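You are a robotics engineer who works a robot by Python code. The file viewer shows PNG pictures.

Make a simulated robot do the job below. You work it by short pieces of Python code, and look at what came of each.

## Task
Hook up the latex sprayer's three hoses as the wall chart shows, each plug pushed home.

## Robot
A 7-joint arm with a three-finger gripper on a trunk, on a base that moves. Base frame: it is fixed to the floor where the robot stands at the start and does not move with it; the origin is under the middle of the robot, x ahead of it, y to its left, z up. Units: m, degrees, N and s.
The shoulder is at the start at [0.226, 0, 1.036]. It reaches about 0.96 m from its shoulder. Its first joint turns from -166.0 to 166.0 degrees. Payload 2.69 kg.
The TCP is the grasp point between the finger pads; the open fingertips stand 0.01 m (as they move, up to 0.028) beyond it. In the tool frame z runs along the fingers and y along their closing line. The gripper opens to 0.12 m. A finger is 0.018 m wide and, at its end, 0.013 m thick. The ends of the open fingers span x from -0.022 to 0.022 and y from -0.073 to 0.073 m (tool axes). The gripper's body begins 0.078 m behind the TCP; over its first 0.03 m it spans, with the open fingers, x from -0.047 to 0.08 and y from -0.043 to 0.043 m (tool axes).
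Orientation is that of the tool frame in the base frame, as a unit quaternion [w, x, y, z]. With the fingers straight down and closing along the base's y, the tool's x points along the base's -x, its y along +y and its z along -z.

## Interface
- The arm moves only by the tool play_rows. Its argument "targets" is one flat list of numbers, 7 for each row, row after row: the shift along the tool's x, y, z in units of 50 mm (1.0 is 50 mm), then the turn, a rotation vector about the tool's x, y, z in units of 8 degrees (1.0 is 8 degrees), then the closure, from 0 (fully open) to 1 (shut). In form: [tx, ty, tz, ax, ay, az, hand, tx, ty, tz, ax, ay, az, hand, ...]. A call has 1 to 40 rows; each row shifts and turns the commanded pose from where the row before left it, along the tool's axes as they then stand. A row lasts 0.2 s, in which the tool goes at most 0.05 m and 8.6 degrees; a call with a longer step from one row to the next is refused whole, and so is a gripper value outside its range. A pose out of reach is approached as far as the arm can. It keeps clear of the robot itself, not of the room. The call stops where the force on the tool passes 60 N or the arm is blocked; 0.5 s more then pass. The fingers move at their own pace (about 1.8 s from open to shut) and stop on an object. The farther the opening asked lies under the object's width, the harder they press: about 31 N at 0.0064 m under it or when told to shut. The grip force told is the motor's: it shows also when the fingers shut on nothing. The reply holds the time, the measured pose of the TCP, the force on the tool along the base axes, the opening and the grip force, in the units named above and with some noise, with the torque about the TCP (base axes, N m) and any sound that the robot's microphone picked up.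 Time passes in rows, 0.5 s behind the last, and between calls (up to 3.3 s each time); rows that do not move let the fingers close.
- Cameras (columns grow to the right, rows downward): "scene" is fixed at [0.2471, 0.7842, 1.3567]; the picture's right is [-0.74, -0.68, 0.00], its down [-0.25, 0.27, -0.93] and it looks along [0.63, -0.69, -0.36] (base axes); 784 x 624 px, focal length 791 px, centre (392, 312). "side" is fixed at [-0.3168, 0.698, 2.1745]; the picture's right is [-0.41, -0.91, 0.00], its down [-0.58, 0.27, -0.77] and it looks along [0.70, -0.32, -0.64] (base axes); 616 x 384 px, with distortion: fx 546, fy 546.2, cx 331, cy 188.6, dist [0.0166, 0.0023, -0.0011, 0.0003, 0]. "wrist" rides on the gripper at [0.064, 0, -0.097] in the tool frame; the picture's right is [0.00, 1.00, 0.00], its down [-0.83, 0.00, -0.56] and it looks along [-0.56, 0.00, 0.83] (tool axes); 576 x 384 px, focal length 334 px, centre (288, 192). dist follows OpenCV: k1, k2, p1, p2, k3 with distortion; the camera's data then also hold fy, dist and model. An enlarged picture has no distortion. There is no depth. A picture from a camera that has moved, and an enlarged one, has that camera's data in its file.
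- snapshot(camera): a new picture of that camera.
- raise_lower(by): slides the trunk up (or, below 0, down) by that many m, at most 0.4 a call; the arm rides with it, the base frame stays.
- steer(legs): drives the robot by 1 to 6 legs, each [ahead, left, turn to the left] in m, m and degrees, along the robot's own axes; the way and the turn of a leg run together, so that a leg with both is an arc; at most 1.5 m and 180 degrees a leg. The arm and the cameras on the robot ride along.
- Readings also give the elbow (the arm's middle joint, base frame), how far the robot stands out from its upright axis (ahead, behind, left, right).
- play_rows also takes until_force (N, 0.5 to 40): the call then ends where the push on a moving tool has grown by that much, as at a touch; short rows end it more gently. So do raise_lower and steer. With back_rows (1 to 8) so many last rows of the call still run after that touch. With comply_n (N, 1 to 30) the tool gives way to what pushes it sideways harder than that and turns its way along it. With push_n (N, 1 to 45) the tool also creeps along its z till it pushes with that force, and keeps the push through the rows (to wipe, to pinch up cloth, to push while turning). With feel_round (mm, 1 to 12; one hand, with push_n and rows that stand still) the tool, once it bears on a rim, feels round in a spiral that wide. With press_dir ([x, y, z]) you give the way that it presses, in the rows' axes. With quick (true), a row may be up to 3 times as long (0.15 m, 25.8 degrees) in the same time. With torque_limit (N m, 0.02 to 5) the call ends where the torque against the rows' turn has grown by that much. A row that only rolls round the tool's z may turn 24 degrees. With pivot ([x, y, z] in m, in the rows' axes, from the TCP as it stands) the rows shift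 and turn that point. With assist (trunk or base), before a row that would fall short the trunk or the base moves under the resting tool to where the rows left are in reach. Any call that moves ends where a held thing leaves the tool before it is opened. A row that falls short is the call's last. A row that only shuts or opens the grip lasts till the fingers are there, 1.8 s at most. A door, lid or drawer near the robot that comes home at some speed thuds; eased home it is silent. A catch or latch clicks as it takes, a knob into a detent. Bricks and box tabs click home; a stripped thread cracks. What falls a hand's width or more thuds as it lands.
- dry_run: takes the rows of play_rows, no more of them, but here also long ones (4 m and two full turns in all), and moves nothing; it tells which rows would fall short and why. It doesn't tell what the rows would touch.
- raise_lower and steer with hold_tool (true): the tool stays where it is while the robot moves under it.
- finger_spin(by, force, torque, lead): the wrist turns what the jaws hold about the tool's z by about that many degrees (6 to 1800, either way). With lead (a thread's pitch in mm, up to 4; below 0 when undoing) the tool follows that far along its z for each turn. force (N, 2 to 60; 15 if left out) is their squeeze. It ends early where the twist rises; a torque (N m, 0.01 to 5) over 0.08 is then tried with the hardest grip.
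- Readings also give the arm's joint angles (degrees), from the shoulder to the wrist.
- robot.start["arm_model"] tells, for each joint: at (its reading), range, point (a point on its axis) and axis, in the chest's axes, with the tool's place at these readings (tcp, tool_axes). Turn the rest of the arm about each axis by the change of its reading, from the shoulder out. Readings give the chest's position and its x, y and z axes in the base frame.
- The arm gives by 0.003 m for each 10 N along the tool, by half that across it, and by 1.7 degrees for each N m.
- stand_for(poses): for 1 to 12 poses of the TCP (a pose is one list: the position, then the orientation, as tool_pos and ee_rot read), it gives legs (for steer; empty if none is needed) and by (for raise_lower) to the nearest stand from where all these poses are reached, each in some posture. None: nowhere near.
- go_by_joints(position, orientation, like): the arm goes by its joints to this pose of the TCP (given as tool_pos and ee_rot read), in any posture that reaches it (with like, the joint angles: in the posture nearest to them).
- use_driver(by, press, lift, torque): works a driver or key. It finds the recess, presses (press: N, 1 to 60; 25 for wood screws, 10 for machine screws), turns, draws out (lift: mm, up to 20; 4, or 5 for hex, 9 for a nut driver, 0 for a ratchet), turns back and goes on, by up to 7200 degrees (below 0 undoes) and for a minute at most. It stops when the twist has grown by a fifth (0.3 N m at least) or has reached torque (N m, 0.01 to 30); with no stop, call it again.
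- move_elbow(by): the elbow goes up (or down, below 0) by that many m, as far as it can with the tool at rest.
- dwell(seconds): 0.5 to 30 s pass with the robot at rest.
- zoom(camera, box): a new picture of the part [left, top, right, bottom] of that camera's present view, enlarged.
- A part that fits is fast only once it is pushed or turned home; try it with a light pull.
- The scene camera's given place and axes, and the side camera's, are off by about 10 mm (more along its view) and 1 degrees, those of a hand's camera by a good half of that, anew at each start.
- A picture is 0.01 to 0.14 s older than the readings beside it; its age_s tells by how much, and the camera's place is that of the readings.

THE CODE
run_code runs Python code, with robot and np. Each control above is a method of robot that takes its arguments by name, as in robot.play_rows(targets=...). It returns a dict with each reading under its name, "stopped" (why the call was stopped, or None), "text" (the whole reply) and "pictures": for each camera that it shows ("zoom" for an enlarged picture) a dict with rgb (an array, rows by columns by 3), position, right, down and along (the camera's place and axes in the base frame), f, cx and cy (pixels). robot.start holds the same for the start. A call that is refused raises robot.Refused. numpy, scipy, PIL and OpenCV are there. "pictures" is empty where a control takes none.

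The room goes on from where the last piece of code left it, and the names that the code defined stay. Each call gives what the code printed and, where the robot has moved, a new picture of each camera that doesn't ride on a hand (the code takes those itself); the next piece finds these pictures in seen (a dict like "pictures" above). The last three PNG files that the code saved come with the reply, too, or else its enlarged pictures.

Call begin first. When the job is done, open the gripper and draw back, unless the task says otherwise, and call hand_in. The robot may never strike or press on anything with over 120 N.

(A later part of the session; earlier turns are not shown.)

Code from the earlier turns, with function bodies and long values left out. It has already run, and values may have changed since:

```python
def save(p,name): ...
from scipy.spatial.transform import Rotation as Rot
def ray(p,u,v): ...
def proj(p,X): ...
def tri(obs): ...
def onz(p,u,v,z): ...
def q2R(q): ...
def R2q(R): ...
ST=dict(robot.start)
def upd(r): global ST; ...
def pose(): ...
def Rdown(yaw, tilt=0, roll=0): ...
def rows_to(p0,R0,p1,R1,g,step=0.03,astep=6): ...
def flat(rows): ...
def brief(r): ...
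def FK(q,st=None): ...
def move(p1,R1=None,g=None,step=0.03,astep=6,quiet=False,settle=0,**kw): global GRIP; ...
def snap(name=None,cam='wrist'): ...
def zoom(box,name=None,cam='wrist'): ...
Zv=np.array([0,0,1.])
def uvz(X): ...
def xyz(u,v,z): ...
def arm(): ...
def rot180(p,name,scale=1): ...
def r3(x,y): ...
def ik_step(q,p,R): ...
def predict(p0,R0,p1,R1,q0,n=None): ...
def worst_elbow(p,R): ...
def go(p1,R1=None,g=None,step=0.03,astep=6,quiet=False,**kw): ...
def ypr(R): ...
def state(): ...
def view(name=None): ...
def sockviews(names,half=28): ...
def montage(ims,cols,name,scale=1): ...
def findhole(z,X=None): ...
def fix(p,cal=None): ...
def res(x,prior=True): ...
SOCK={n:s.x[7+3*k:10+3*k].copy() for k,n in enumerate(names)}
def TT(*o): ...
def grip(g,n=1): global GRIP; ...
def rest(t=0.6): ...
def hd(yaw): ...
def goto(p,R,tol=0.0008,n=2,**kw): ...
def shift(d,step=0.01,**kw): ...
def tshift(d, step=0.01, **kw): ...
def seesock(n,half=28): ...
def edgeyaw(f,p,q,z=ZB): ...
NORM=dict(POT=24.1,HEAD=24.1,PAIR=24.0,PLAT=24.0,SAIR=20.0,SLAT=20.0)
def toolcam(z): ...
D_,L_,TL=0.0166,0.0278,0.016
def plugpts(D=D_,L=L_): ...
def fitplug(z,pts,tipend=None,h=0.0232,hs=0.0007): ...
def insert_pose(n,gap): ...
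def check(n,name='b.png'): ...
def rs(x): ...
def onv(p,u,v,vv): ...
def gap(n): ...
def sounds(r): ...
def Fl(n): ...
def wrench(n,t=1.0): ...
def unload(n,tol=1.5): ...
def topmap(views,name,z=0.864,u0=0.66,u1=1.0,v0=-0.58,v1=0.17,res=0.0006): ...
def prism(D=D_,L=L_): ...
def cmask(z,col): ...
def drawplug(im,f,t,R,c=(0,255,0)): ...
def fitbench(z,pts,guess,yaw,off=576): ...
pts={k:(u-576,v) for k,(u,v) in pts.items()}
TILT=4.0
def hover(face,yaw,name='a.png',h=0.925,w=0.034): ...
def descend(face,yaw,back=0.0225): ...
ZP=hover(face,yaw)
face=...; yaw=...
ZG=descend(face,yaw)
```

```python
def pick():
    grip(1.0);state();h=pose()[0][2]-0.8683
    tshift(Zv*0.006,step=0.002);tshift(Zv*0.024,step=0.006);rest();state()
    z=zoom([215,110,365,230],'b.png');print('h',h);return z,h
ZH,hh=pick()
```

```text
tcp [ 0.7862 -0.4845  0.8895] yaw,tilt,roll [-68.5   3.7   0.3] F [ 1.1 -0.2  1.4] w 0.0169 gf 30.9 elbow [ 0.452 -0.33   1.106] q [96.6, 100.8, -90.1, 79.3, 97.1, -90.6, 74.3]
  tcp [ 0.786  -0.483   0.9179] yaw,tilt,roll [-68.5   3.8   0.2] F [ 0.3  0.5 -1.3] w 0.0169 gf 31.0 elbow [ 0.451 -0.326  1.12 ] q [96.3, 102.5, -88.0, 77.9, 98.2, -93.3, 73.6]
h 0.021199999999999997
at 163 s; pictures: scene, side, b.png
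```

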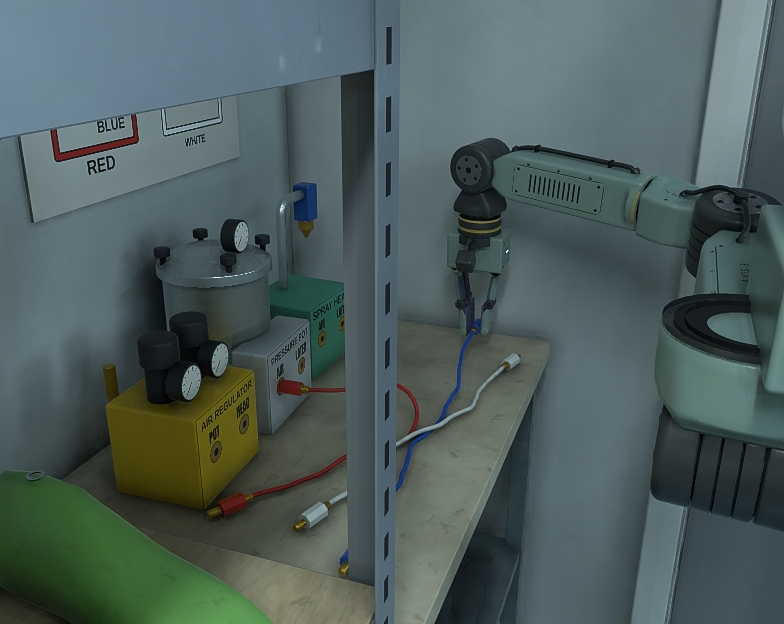

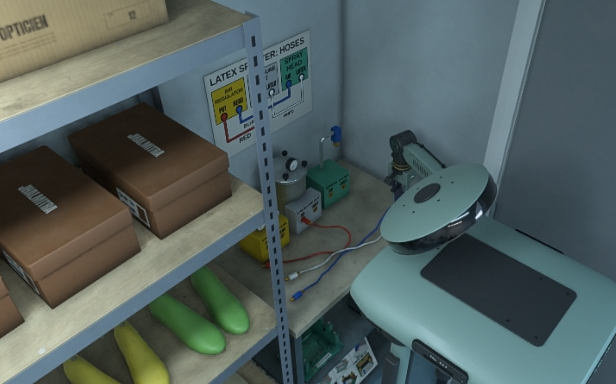

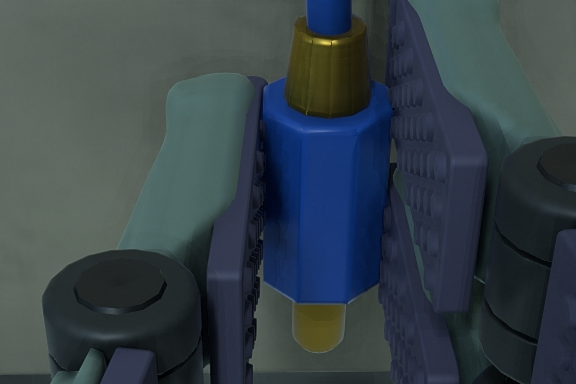

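```python
go(xyz(0.835,-0.445,0.94),Rdown(-35,TILT),step=0.012,astep=4)
go(xyz(0.88,-0.385,0.942),Rdown(0,TILT),step=0.012,astep=4)
go(xyz(0.90,-0.325,0.94),Rdown(20,TILT),step=0.012,astep=4);rest()
a=view();ZH=zoom([215,110,365,230]);montage([a,ZH],2,'a.png')
z,o1=seesock('SAIR')
```

```text
tcp [ 0.8359 -0.4466  0.9413] yaw,tilt,roll [-34.9   4.    0. ] F [-0.7  0.1 -1.3] w 0.0169 gf 31.3 elbow [ 0.484 -0.324  1.124] q [91.2, 103.6, -85.5, 77.7, 99.6, -94.4, 45.7]
  tcp [ 0.8778 -0.3836  0.9414] yaw,tilt,roll [-0.2  4.1 -0.3] F [ 1.1 -1.   0.2] w 0.0169 gf 30.9 elbow [ 0.51  -0.327  1.115] q [87.0, 101.4, -82.4, 82.4, 98.7, -95.2, 20.0]
  tcp [ 0.9016 -0.326   0.9399] yaw,tilt,roll [20.3  3.7 -0.1] F [-0.1  1.  -0.7] w 0.0169 gf 31.7 elbow [ 0.53  -0.321  1.107] q [83.9, 100.6, -81.0, 87.2, 99.8, -95.6, 7.7]
SAIR on the face plane [ 0.9758 -0.326   0.9153] stored [ 0.9758 -0.3258  0.9152] hole dia mm 8.615697224513347
at 170 s; pictures: scene, side, a.png
```

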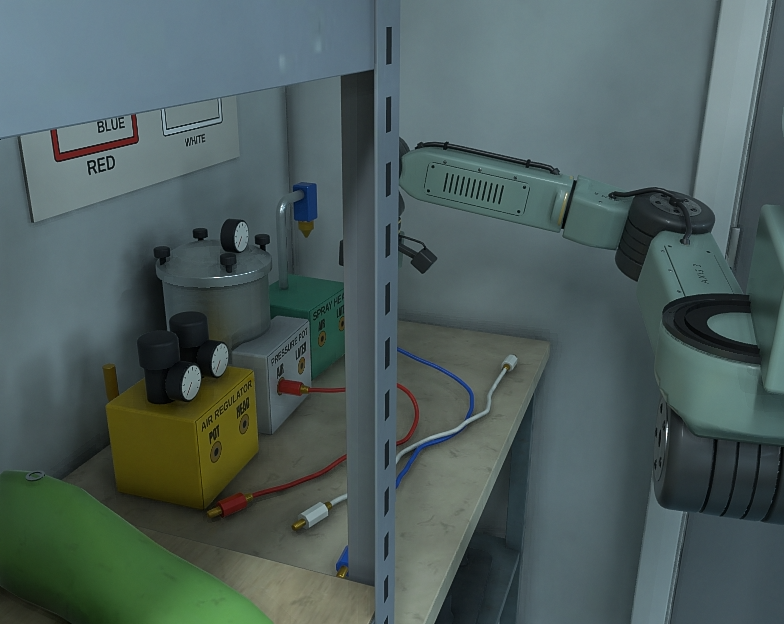

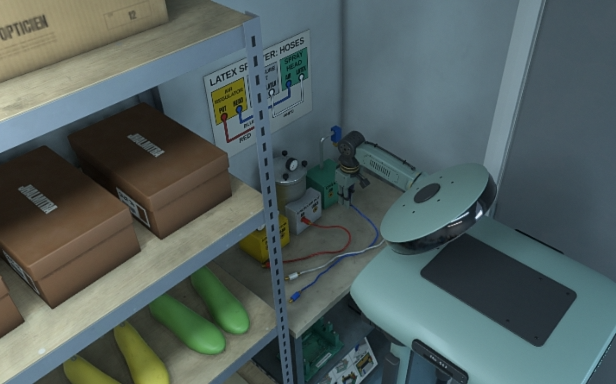

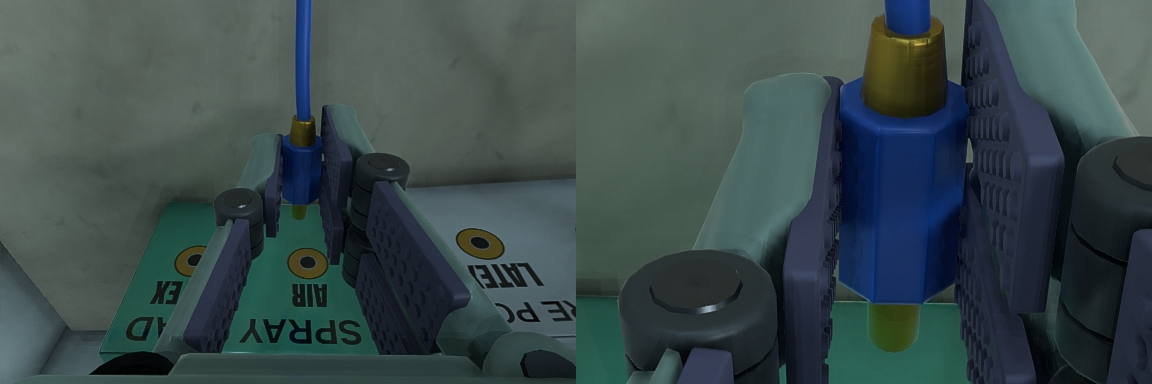

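```python
PT,PR=fitplug(ZH,dict(rtl=(302,130),rtr=(354,130),rul=(263,113),rur=(392,113),rll=(264,86),rlr=(390,86),ftl=(298,303),ftr=(346,303),ful=(263,283),fur=(381,283)),(318,353),h=hh)
def insert_pose(n,gap):
    R=Rdown(NORM[n],TILT);a=R@PR[:,0];rv=np.cross(a,hd(NORM[n]));R=Rot.from_rotvec(rv*0.7).as_matrix()@R
    return SOCK[n]-hd(NORM[n])*(gap+TL)-R@PT,R
n='SAIR';N=hd(NORM[n]);SD=np.cross(Zv,N)
p,R=insert_pose(n,0.011);goto(p,R,step=0.01);state()
d=check(n,'a.png');print(gap(n))
```

```text
face fwd,left,up mm [ 22.37  -1.5  -21.29] roll,pitch(down+),yaw [ 0.64 -0.56  0.03] res [-0.8  0.4  1.4  0.7 -0.2 -1.3  0.2 -0.5 -0.1 -0.1 -1.   0.6 -0.2  0.4  0.5  0.7  0.6 -0.8 -1.1 -0.1  0.6  0.3 -0.1  0.2 -0.3  0. ]
  tcp [ 0.926  -0.321   0.9362] yaw,tilt,roll [19.7  3.4 -0.1] F [-0.5 -0.6 -0.6] w 0.0169 gf 31.0 elbow [ 0.558 -0.312  1.111] q [79.6, 100.8, -82.4, 82.6, 99.3, -95.5, 7.9]
face gap mm 27.5 tip gap 11.5; stored socket off the axis: left 1.51 up 0.69
seen hole off the axis: left 0.72 up -0.00
27.92607808924842
at 173 s; pictures: scene, side, a.png
```

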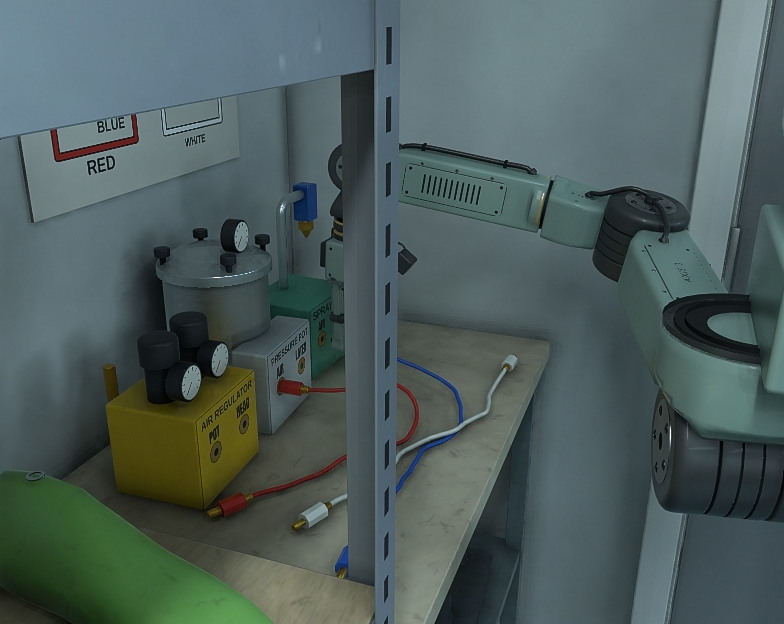

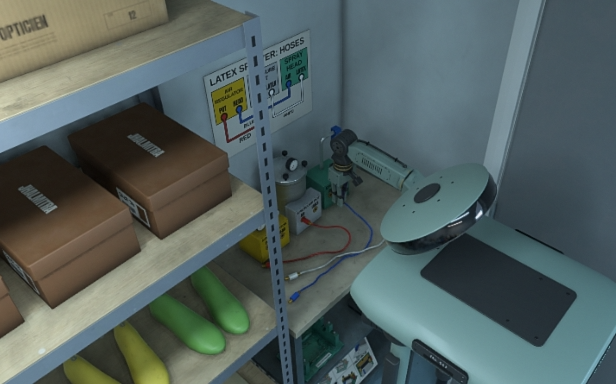

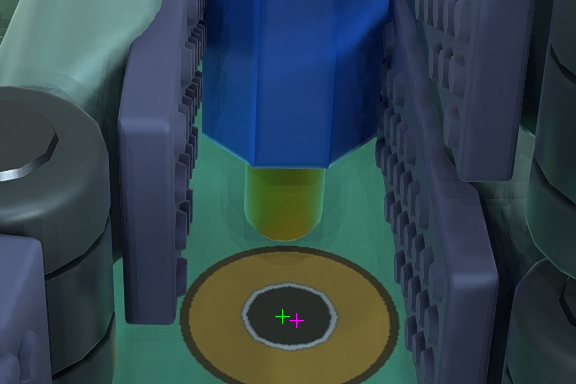

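```python
tshift(0.0007*SD-0.0004*Zv)
r=tshift(0.021*N,step=0.001,until_force=7);print(sounds(r));f,T=wrench(n)
zoom([240,170,360,250],'a.png')
```

```text
[]
F [-3.4  1.5 -0.1] T [0.046 0.068 0.02 ] gap 8.6 w 0.0169
at 179 s; pictures: scene, side, a.png
```

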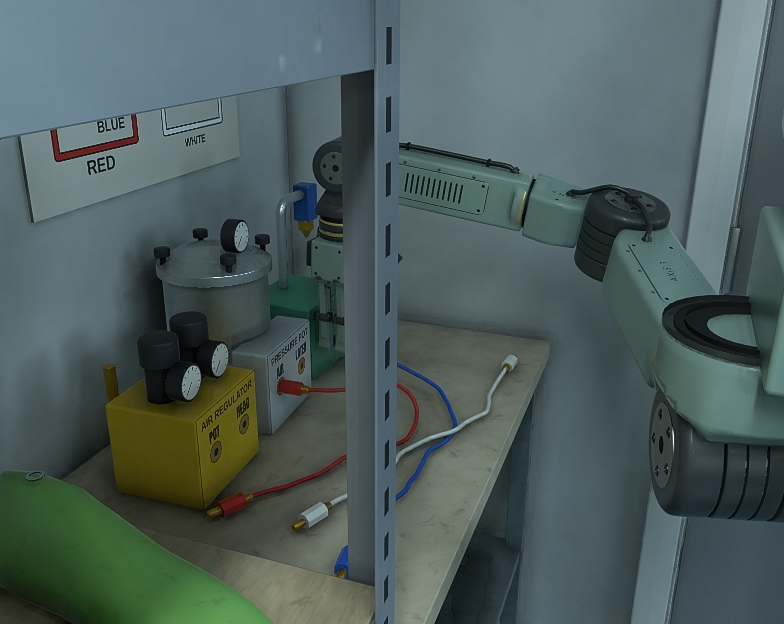

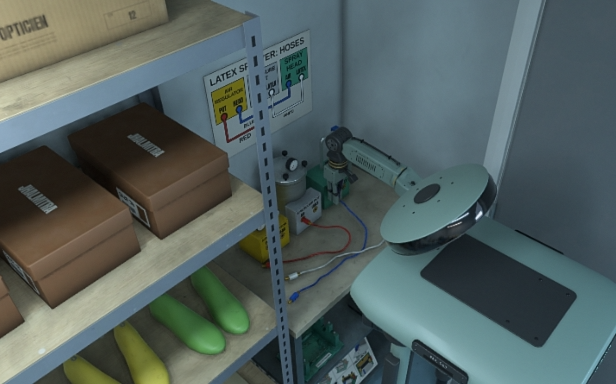

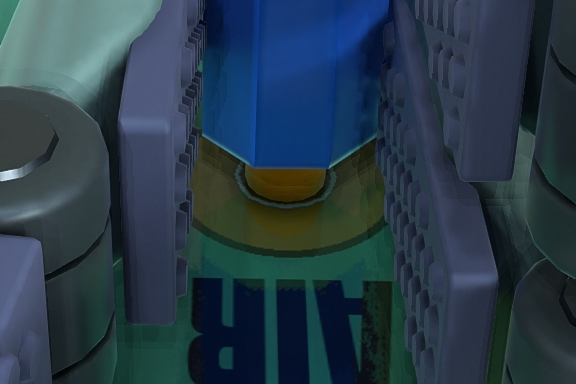

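```python
def seat(n,back=0.006):
    N=hd(NORM[n])
    unload(n,2.0)
    grip(1-0.025/0.12);rest();g0=gap(n)
    tshift(-back*N,step=0.002);rest();g1=gap(n);print('moved back',g1-g0)
    grip(1.0);wrench(n,0.6);a=zoom([240,120,360,240]);snapd=False
    for k in range(7):
        r=tshift(0.003*N,step=0.001,until_force=14);s=sounds(r);print(s);f,T=wrench(n,0.6)
        snapd=snapd or any('snap' in x for x in s)
        if (snapd and f[0]<-15) or f[0]<-24: break
    b=zoom([240,120,360,240]);montage([a,b],2,'a.png');return snapd
r=tshift(0.0055*N+0.0004*SD,step=0.001,until_force=7);print(sounds(r));wrench(n)
print(seat(n))
```

```text
[]
F [-8.8  0.4  1.9] T [ 0.003  0.095 -0.03 ] gap 3.9 w 0.0169
F [-8.5  0.4  2.1] T [0.031 0.085 0.03 ] gap 3.9 w 0.0169
F [-0.7 -0.1 -0.5] T [-0.03   0.064 -0.04 ] gap 3.9 w 0.0169
moved back 5.066738699356384
F [-0.7 -0.3  0.1] T [ 0.037  0.072 -0.02 ] gap 10.3 w 0.0168
[]
F [-6.6  1.4 -0.1] T [0.045 0.154 0.04 ] gap 10.1 w 0.0168
[]
F [-12.4   3.   -0. ] T [0.051 0.258 0.09 ] gap 10.2 w 0.0168
['heard: snap']
F [-10.7   2.3  -0.2] T [0.031 0.202 0.08 ] gap 4.2 w 0.0168
[]
F [-16.3   1.9  -0.2] T [0.028 0.341 0.07 ] gap 4.1 w 0.0168
True
at 193 s; pictures: scene, side, a.png
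```

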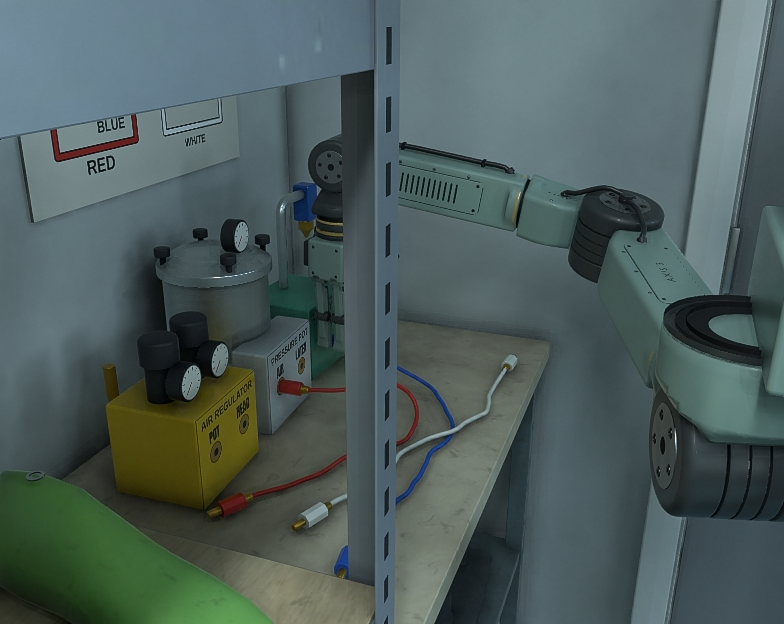

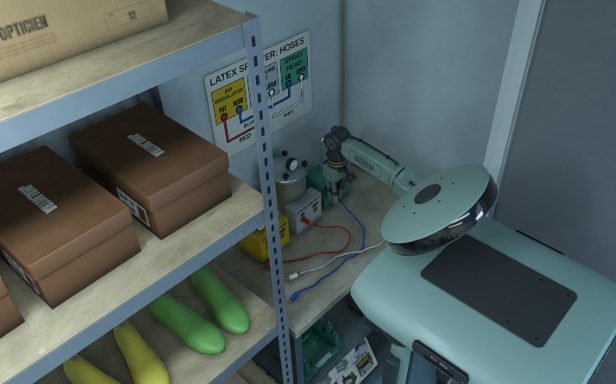

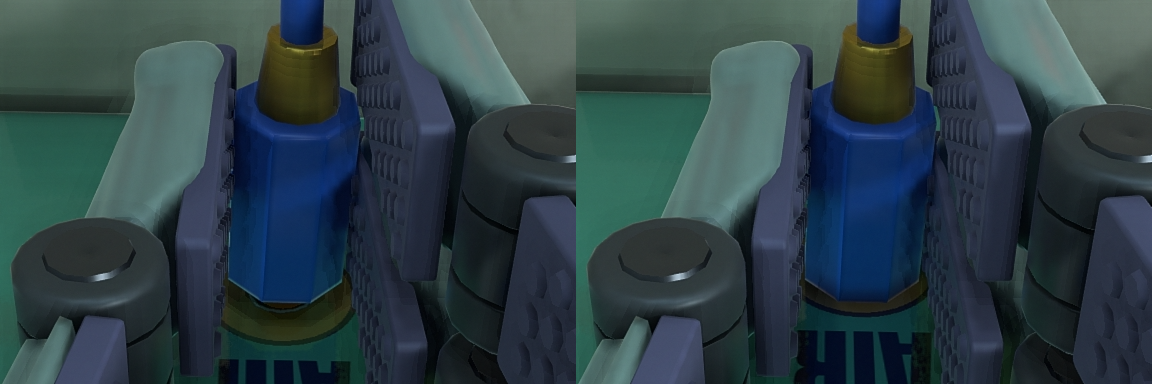

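```python
def finish(n):
    N=hd(NORM[n])
    unload(n,2.0);g0=gap(n)
    r=tshift(-0.002*N,step=0.001);print('pull',sounds(r));wrench(n);print('gave mm',gap(n)-g0)
    unload(n,2.0)
    grip(1-0.028/0.12);rest()
    tshift(-0.008*N+0.04*Zv,step=0.006);rest()
    w=view();u,v=proj(fix(w),SOCK[n]-0.01*N);return zoom([u-60,v-40,u+60,v+40])
z=finish(n);save(z,'b.png')
go(xyz(0.80,-0.36,1.0),Rdown(-30,TILT),g=0.5)
go(xyz(0.745,-0.36,0.99),Rdown(-67,TILT));rest()
a=view('a.png');topmap([a],'c.png')
```

```text
F [-18.4   1.9  -0.1] T [0.075 0.324 0.12 ] gap 4.1 w 0.0168
F [ 4.2 -1.1  0.1] T [-0.023 -0.034 -0.02 ] gap 5.8 w 0.0168
F [ 0.2 -0.2  0.2] T [-0.017 -0.047 -0.01 ] gap 5.8 w 0.0168
pull []
F [ 6.9 -1.3  0. ] T [-0.019 -0.11  -0.03 ] gap 5.8 w 0.0168
gave mm 0.015492338682264517
F [ 6.9 -1.  -0.3] T [ 0.001 -0.085 -0.04 ] gap 5.8 w 0.0168
F [-2.4 -0.1  0.2] T [-0.006  0.013  0.04 ] gap 5.8 w 0.0168
F [-0.4  0.2  0.2] T [-0.051 -0.024  0.   ] gap 5.8 w 0.0168
  tcp [ 0.7999 -0.3602  0.9997] yaw,tilt,roll [-29.8   4.1   0. ] F [ 0.2 -0.2  0. ] w 0.0603 gf 0.0 elbow [ 0.439 -0.313  1.159] q [99.3, 108.3, -77.3, 95.7, 106.4, -97.7, 52.6]
  tcp [ 0.7444 -0.3597  0.9897] yaw,tilt,roll [-67.1   3.8   0.1] F [ 0.3 -0.9  0. ] w 0.0603 gf 0.0 elbow [ 0.388 -0.304  1.172] q [107.7, 110.4, -78.0, 103.0, 108.9, -96.1, 88.6]
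at 209 s; pictures: scene, side, b.png, a.png, c.png
```

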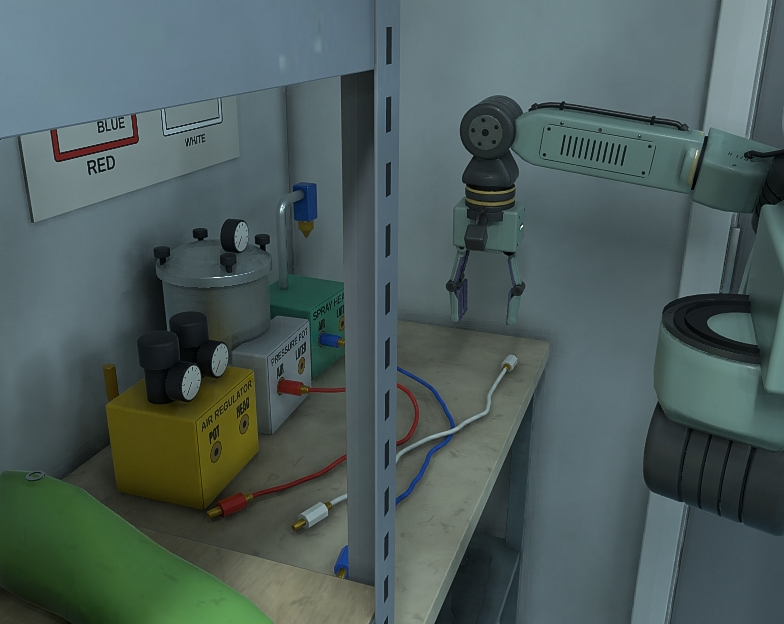

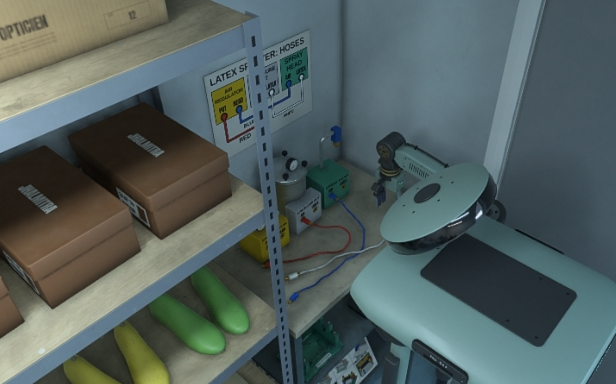

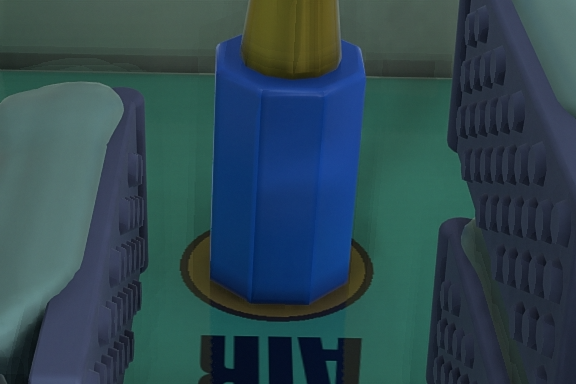

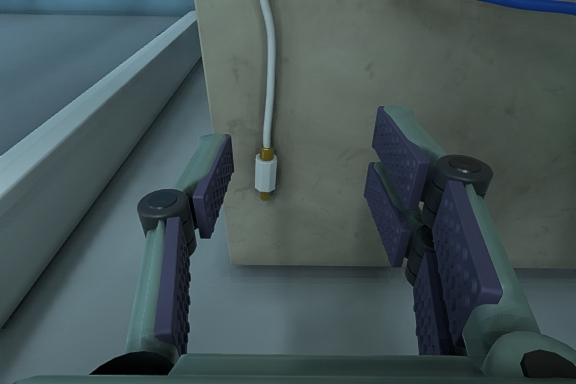

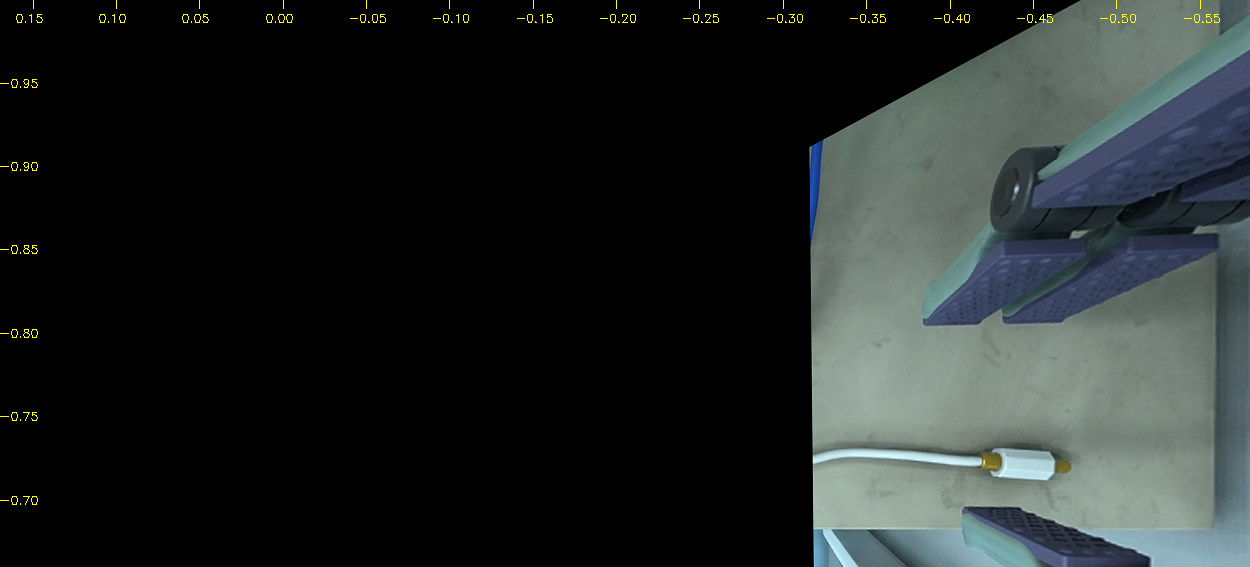

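```python
face,yaw=xyz(0.721,-0.455,0),-71
ZP=hover(face,yaw)
```

```text
tcp [ 0.7236 -0.4201  0.9257] yaw,tilt,roll [-70.9   3.6  -0.1] F [-0.7 -0.7  1. ] w 0.0335 gf 0.1 elbow [ 0.377 -0.314  1.134] q [109.2, 105.0, -84.9, 98.9, 102.0, -92.3, 84.6]
at 211 s; pictures: scene, side, a.png
```

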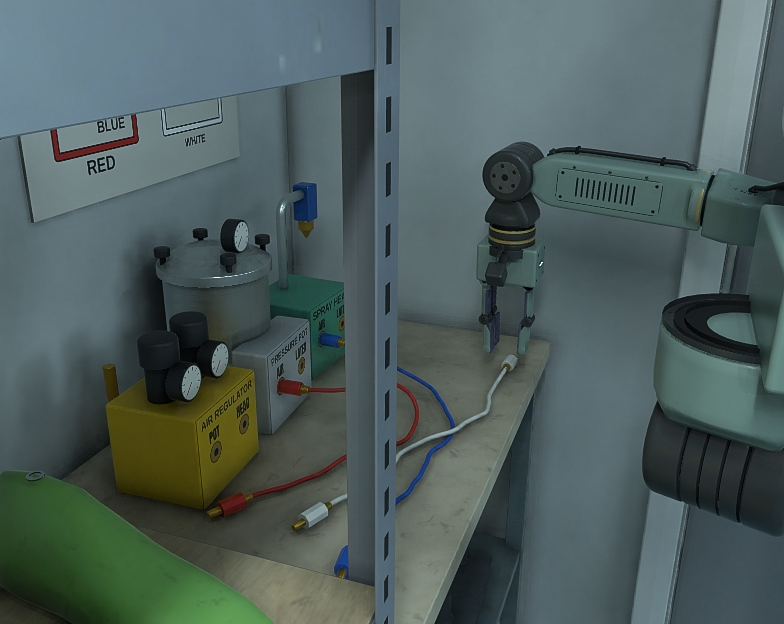

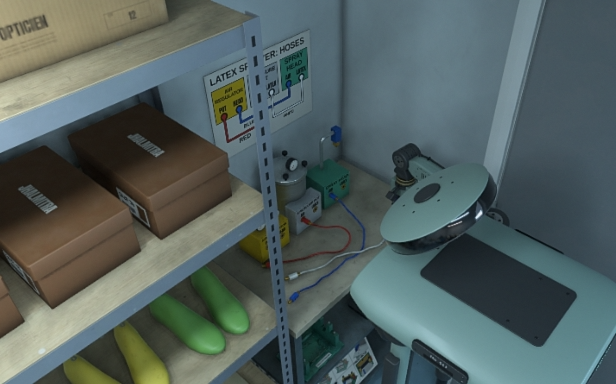

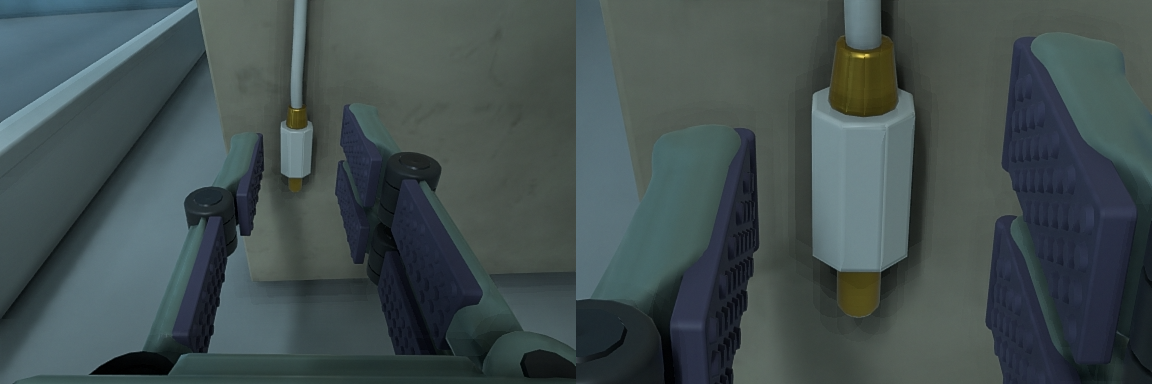

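```python
def descend(face,yaw,back=0.0225):
    tp=np.r_[face[:2],0]-back*hd(yaw)
    goto(tp+Zv*0.897,Rdown(yaw,TILT),step=0.012)
    r=tshift([0,0,-0.013],step=0.0012,until_force=2.5);print(r['stopped'])
    for k in range(7):
        r=rest(0.8);fz=r['mean force'][2];print('fz',fz,'z',r['tool_pos'][2],end='; ')
        if fz>0.8: break
        tshift([0,0,-0.0009])
    print();state();a=view();z=zoom([215,100,395,220]);montage([a,z],2,'a.png');return z
face,yaw=fitbench(ZP,dict(rtl=(844,126),rtr=(885,126),rul=(812,113),rur=(915,112),ftl=(840,271),ftr=(880,271),ful=(812,257),fur=(908,256)),face,yaw)
ZG=descend(face,yaw)
```

```text
face [ 0.7204 -0.4521  0.868 ] yaw [-70.9  -0.8] res [-0.8 -0.1  0.7 -0.1 -0.3 -0.7  0.2 -0.1  0.3  0.6  0.3  0.6  0.2 -0.3 -0.5  0.2 -0.5 -0.3]
stopped in row 8: the force on the tool changed by as much as was asked; the commanded pose now lies on the row's line, as far along as the tool got
fz 0.02 z 0.8914; fz -0.12 z 0.8914; fz 0.09 z 0.8914; fz 1.13 z 0.8902; 
  tcp [ 0.7225 -0.4297  0.8902] yaw,tilt,roll [-70.4   4.2  -0.2] F [0.2 0.  0.9] w 0.0336 gf 0.0 elbow [ 0.374 -0.316  1.121] q [109.2, 102.7, -88.0, 99.1, 98.6, -89.7, 83.7]
at 221 s; pictures: scene, side, a.png
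```

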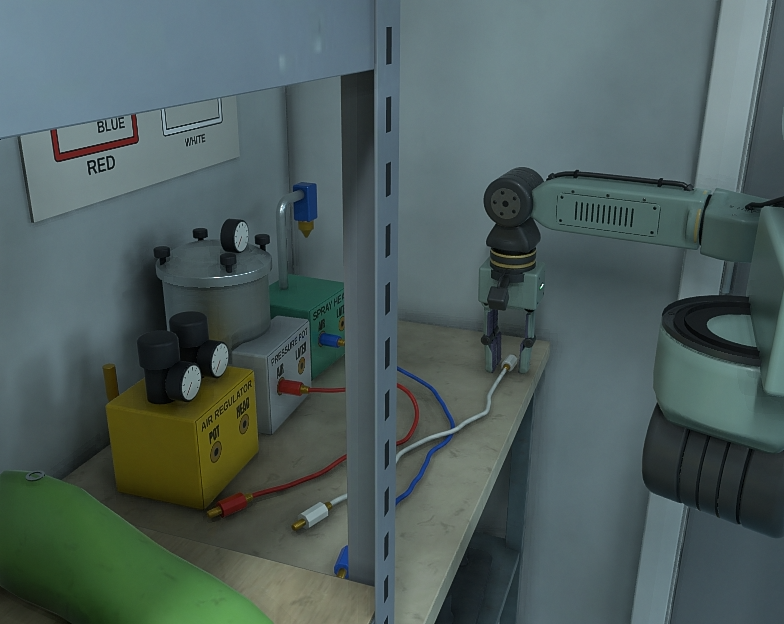

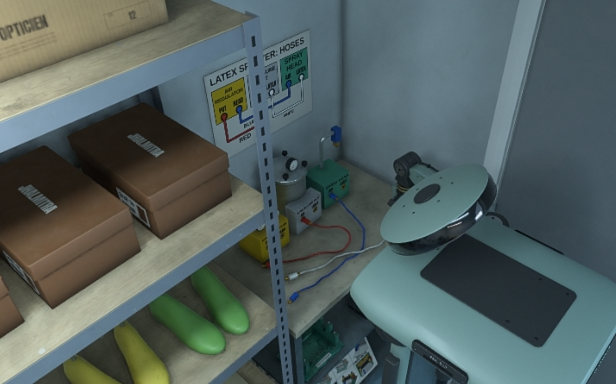

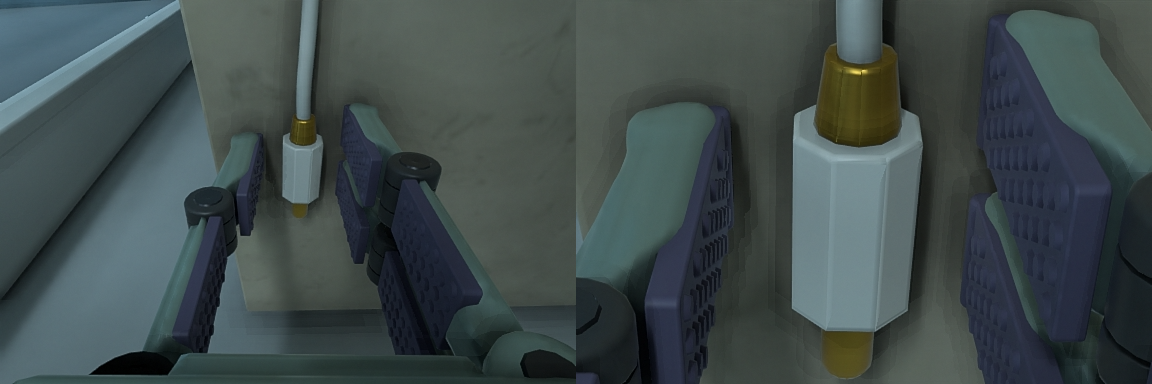

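```python
ZH0,hh=pick()
assert ST['gripper_width']>0.015
go(xyz(0.775,-0.42,0.94),Rdown(-35,TILT),step=0.012,astep=4)
go(xyz(0.84,-0.40,0.942),Rdown(0,TILT),step=0.012,astep=4)
go(xyz(0.897,-0.385,0.94),Rdown(20,TILT),step=0.012,astep=4);rest()
a=view();ZH=zoom([215,110,365,230]);montage([a,ZH],2,'a.png')
z,o1=seesock('SLAT')
```

```text
tcp [ 0.7225 -0.4297  0.8901] yaw,tilt,roll [-70.4   4.2  -0.2] F [ 0.6 -0.6  0.8] w 0.017 gf 31.3 elbow [ 0.377 -0.317  1.117] q [109.2, 102.7, -88.0, 99.2, 98.6, -89.7, 83.8]
  tcp [ 0.7218 -0.4277  0.9199] yaw,tilt,roll [-70.4   4.2  -0.2] F [ 0.5 -0.   0.3] w 0.017 gf 30.7 elbow [ 0.379 -0.316  1.125] q [109.1, 104.4, -85.2, 97.9, 100.6, -92.4, 83.1]
h 0.02180000000000004
  tcp [ 0.7765 -0.4221  0.9396] yaw,tilt,roll [-35.2   3.8   0. ] F [-0.7  0.7  0.2] w 0.017 gf 31.2 elbow [ 0.419 -0.326  1.124] q [102.0, 103.2, -82.6, 92.0, 100.5, -94.3, 49.6]
  tcp [ 0.8382 -0.3997  0.9421] yaw,tilt,roll [0.  4.1 0.1] F [ 0.3 -0.3 -0.8] w 0.017 gf 31.1 elbow [ 0.472 -0.327  1.112] q [93.1, 101.7, -81.6, 86.1, 100.1, -95.2, 17.6]
  tcp [ 0.897  -0.3861  0.9419] yaw,tilt,roll [19.6  3.9 -0.1] F [-0.8 -0.4  0.5] w 0.017 gf 30.7 elbow [ 0.533 -0.32   1.107] q [83.6, 100.8, -82.1, 77.2, 99.0, -96.1, -1.5]
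SLAT on the face plane [ 0.9712 -0.3899  0.9162] stored [ 0.9713 -0.3893  0.9151] hole dia mm 8.717350876405757
at 232 s; pictures: scene, side, b.png, a.png
```

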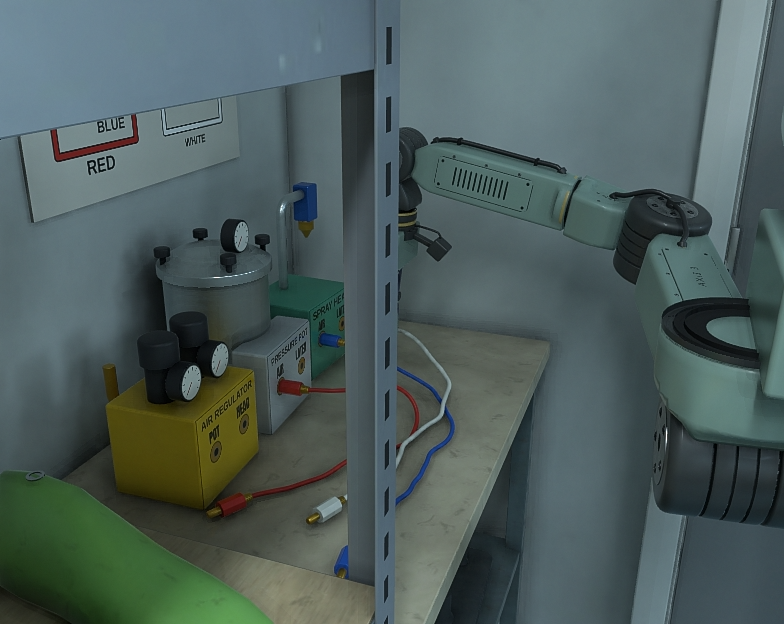

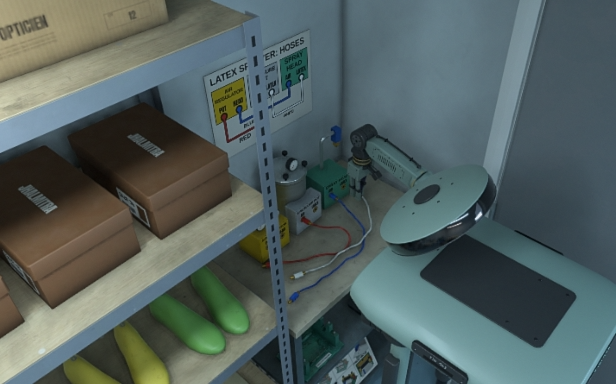

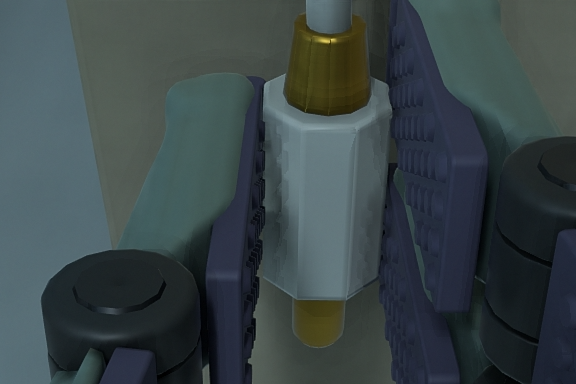

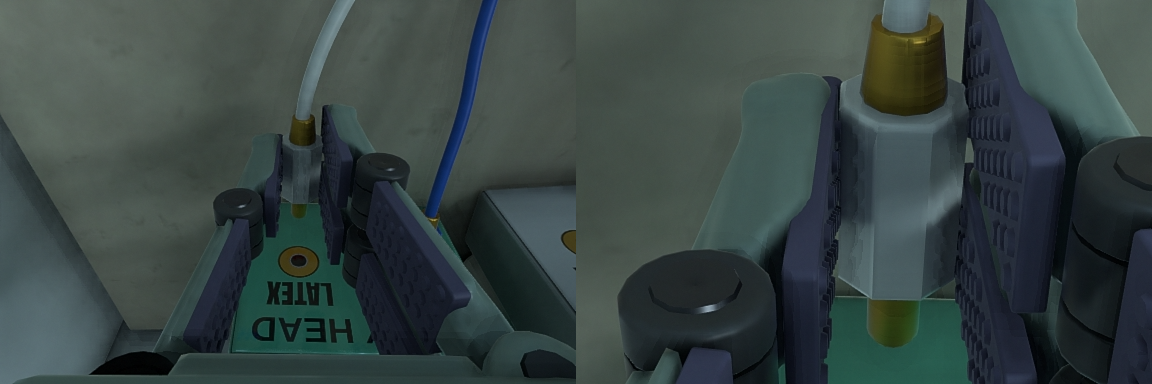

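```python
PT,PR=fitplug(ZH,dict(rtl=(303,127),rtr=(354,127),rul=(263,109),rur=(391,110),rll=(264,82),rlr=(389,83),ftl=(298,299),ftr=(345,299),ful=(262,279),fur=(380,279)),(318,348),h=hh)
n='SLAT';N=hd(NORM[n]);SD=np.cross(Zv,N)
p,R=insert_pose(n,0.011);goto(p,R,step=0.01);state()
d=check(n,'a.png');print(gap(n))
```

```text
face fwd,left,up mm [ 22.2   -1.58 -22.03] roll,pitch(down+),yaw [ 0.47 -0.25 -0.12] res [-1.4  0.2  1.3  0.5 -0.2 -0.8  0.7 -0.7 -0.1  0.3 -0.6  0.4 -0.5  0.3  0.8  0.7  0.9 -0.8 -1.  -0.1  0.   0.4 -0.3  0.2 -0.1 -0. ]
  tcp [ 0.9227 -0.3849  0.9366] yaw,tilt,roll [20.2  3.9 -0.1] F [ 0.3  1.  -0.2] w 0.017 gf 30.9 elbow [ 0.557 -0.315  1.107] q [79.3, 100.2, -83.1, 72.3, 97.9, -95.7, -2.8]
face gap mm 25.2 tip gap 9.2; stored socket off the axis: left 1.13 up 1.10
seen hole off the axis: left -0.14 up 1.58
26.587585728602622
at 233 s; pictures: scene, side, a.png
```

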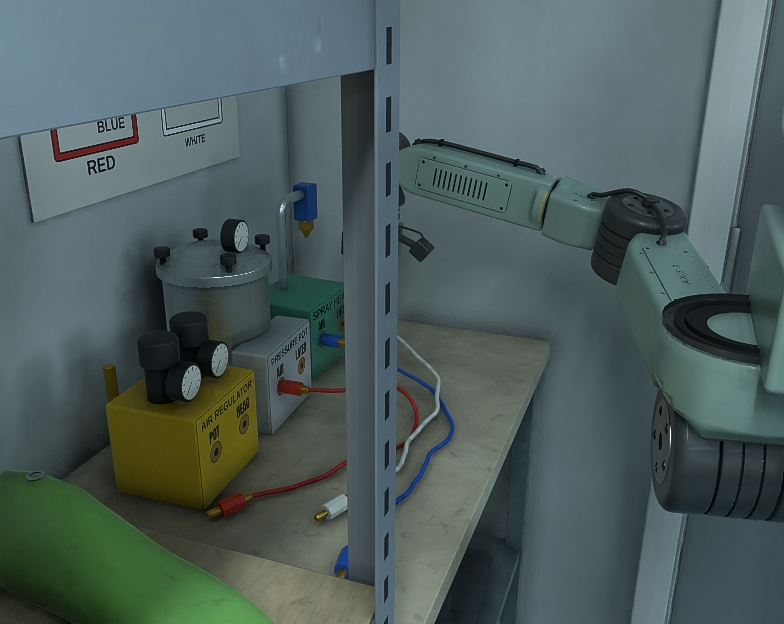

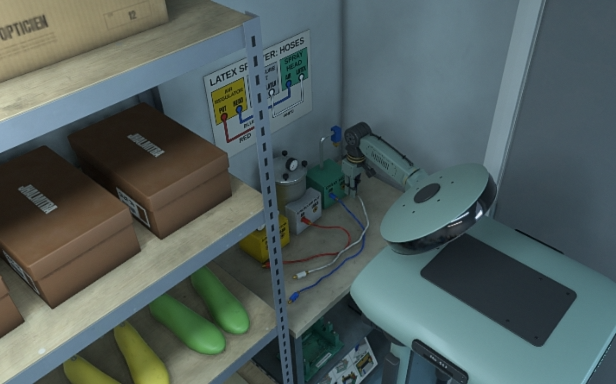

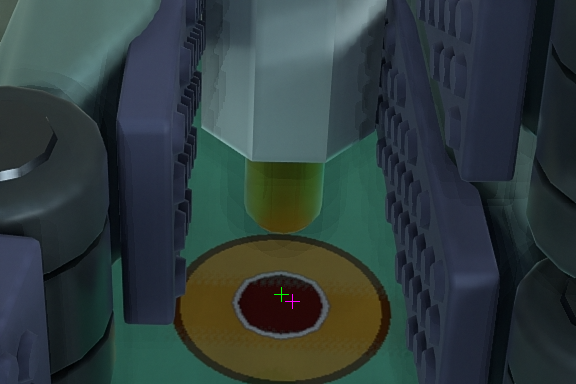

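```python
tshift(0.0003*SD+0.0003*Zv)
r=tshift(0.020*N,step=0.001,until_force=7);print(sounds(r));f,T=wrench(n)
zoom([240,170,360,250],'a.png')
```

```text
[]
F [-3.3  0.1 -0.1] T [ 0.013  0.123 -0.04 ] gap 6.7 w 0.017
at 239 s; pictures: scene, side, a.png
```

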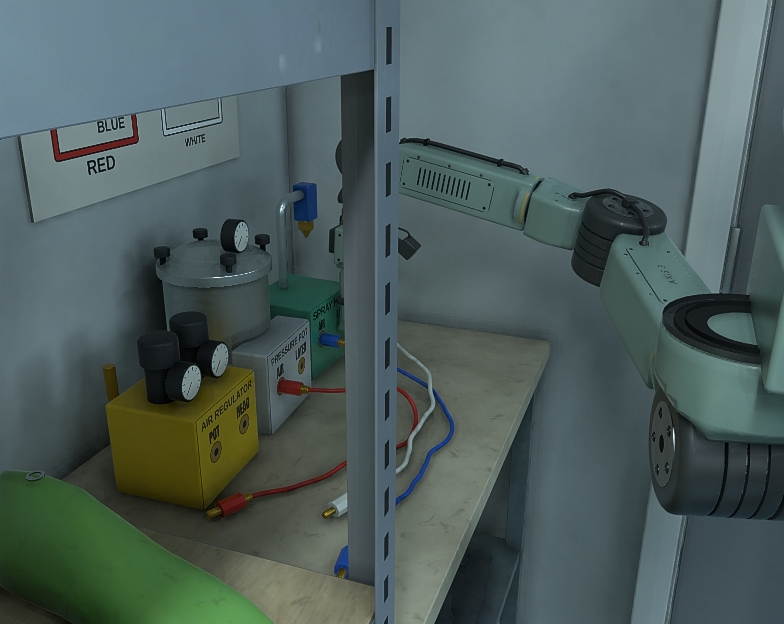

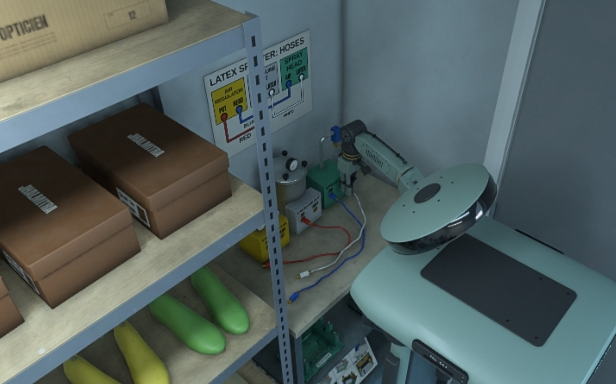

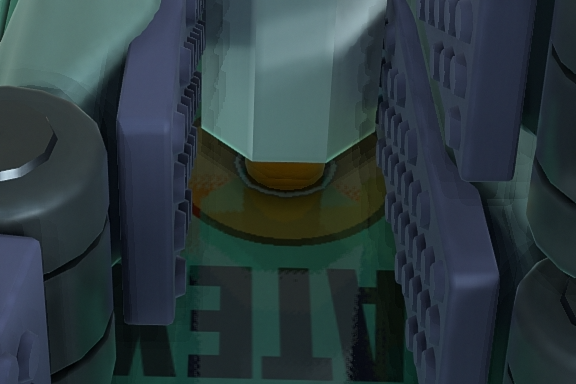

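```python
r=tshift(0.0045*N,step=0.001,until_force=7);print(sounds(r));wrench(n)
ok=seat(n);print(ok)
if ok:
    z=finish(n);save(z,'b.png')
```

```text
[]
F [-8.6  0.5  0.1] T [0.015 0.186 0.04 ] gap 5.1 w 0.017
F [-8.2  0.5 -0.1] T [ 0.015  0.218 -0.01 ] gap 5.1 w 0.017
F [ 0.3 -2.6 -0.5] T [-0.05   0.008 -0.08 ] gap 5.1 w 0.017
F [ 2.  -0.6  0. ] T [-0.037 -0.072 -0.01 ] gap 5.1 w 0.017
F [ 0.6 -0.1  0.4] T [-0.017 -0.047  0.01 ] gap 5.1 w 0.017
moved back 6.501497754605041
F [-0.3  0.4 -0.1] T [-0.009  0.035  0.01 ] gap 10.8 w 0.0167
[]
F [-8.2  1.9 -0.1] T [0.016 0.132 0.06 ] gap 10.6 w 0.0167
[]
F [-11.9   3.9  -0.1] T [0.058 0.277 0.1  ] gap 9.0 w 0.0167
['heard: snap']
F [-10.    2.1  -0.2] T [0.032 0.233 0.06 ] gap 4.4 w 0.0167
[]
F [-16.7   5.6   0.1] T [0.073 0.346 0.07 ] gap 4.1 w 0.0167
True
F [-16.9   5.7   0.1] T [0.12  0.329 0.1  ] gap 4.1 w 0.0167
F [ 2.9 -3.8 -0. ] T [-0.061 -0.02  -0.16 ] gap 4.1 w 0.0167
F [ 0.  -1.3  0.3] T [-0.02  -0.025 -0.03 ] gap 4.1 w 0.0167
pull []
F [ 3.9 -2.4  0.2] T [-0.056 -0.065 -0.1  ] gap 4.1 w 0.0167
gave mm -0.03580730850859837
F [ 4.  -2.5  0.3] T [-0.003 -0.095 -0.09 ] gap 4.1 w 0.0167
F [-1.4  2.1 -0.2] T [ 0.042  0.027 -0.02 ] gap 4.1 w 0.0167
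F [-0.   0.9  0.1] T [ 0.028 -0.01   0.01 ] gap 4.1 w 0.0167
at 267 s; pictures: scene, side, a.png, b.png
```

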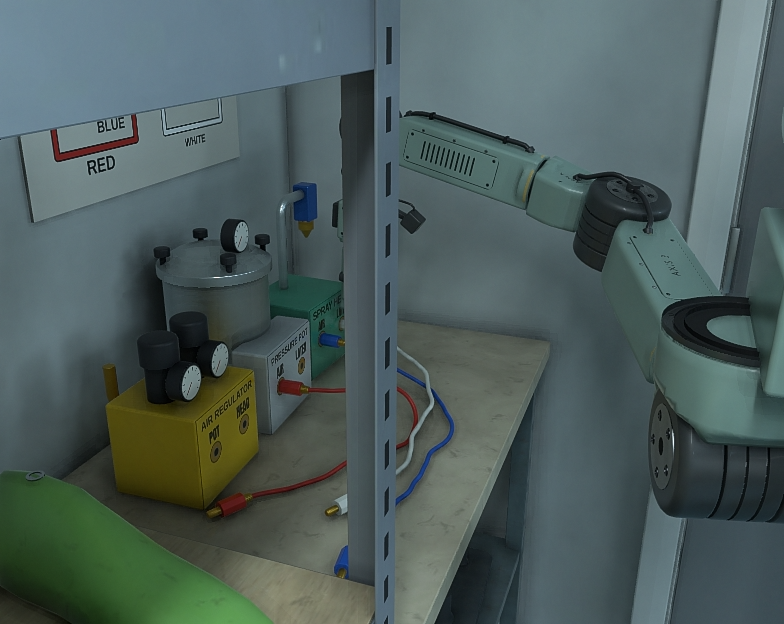

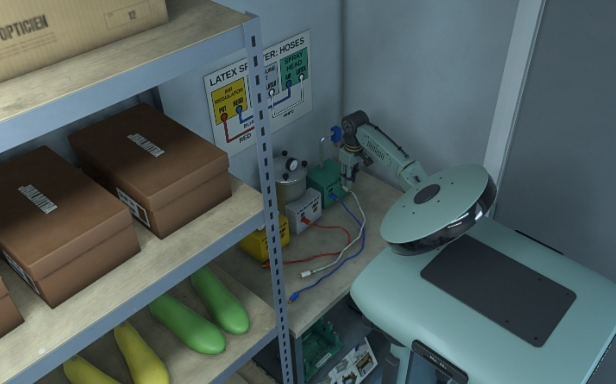

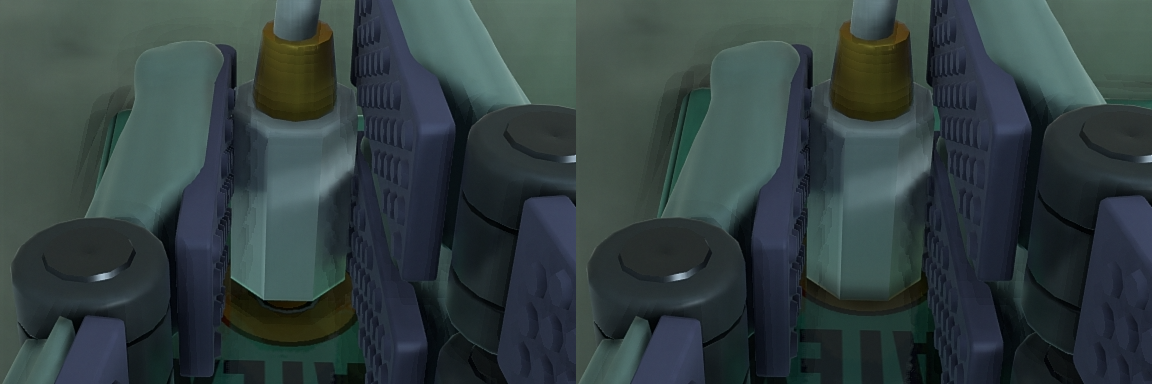

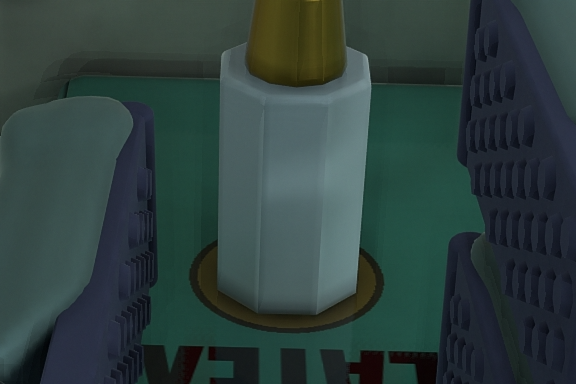

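```python
go(xyz(0.86,-0.36,1.02),Rdown(23,TILT),g=0.3)
go(xyz(0.74,-0.20,1.08),Rdown(23,0),g=0.0);rest();a=view()
go(xyz(0.74,-0.03,1.08),Rdown(23,0));rest();b=view()
topmap([a,b],'a.png')
```

```text
tcp [ 0.8603 -0.36    1.0196] yaw,tilt,roll [22.8  3.6 -0. ] F [-0.6 -0.3 -0.3] w 0.0841 gf 0.1 elbow [ 0.503 -0.315  1.145] q [88.3, 106.0, -75.3, 82.5, 104.7, -102.4, -1.3]
  tcp [ 0.7391 -0.1995  1.0814] yaw,tilt,roll [22.6  0.6 -0.4] F [0.7 0.6 0.2] w 0.1199 gf 0.1 elbow [ 0.414 -0.301  1.187] q [103.0, 111.7, -58.0, 113.5, 123.7, -107.1, 22.5]
  tcp [ 0.7402 -0.0301  1.0802] yaw,tilt,roll [23.1 -0.  -0.1] F [ 0.1  0.8 -0.4] w 0.1199 gf 0.2 elbow [ 0.522 -0.296  1.192] q [83.2, 112.3, -50.7, 124.0, 131.9, -105.9, 54.9]
at 273 s; pictures: scene, side, a.png
```

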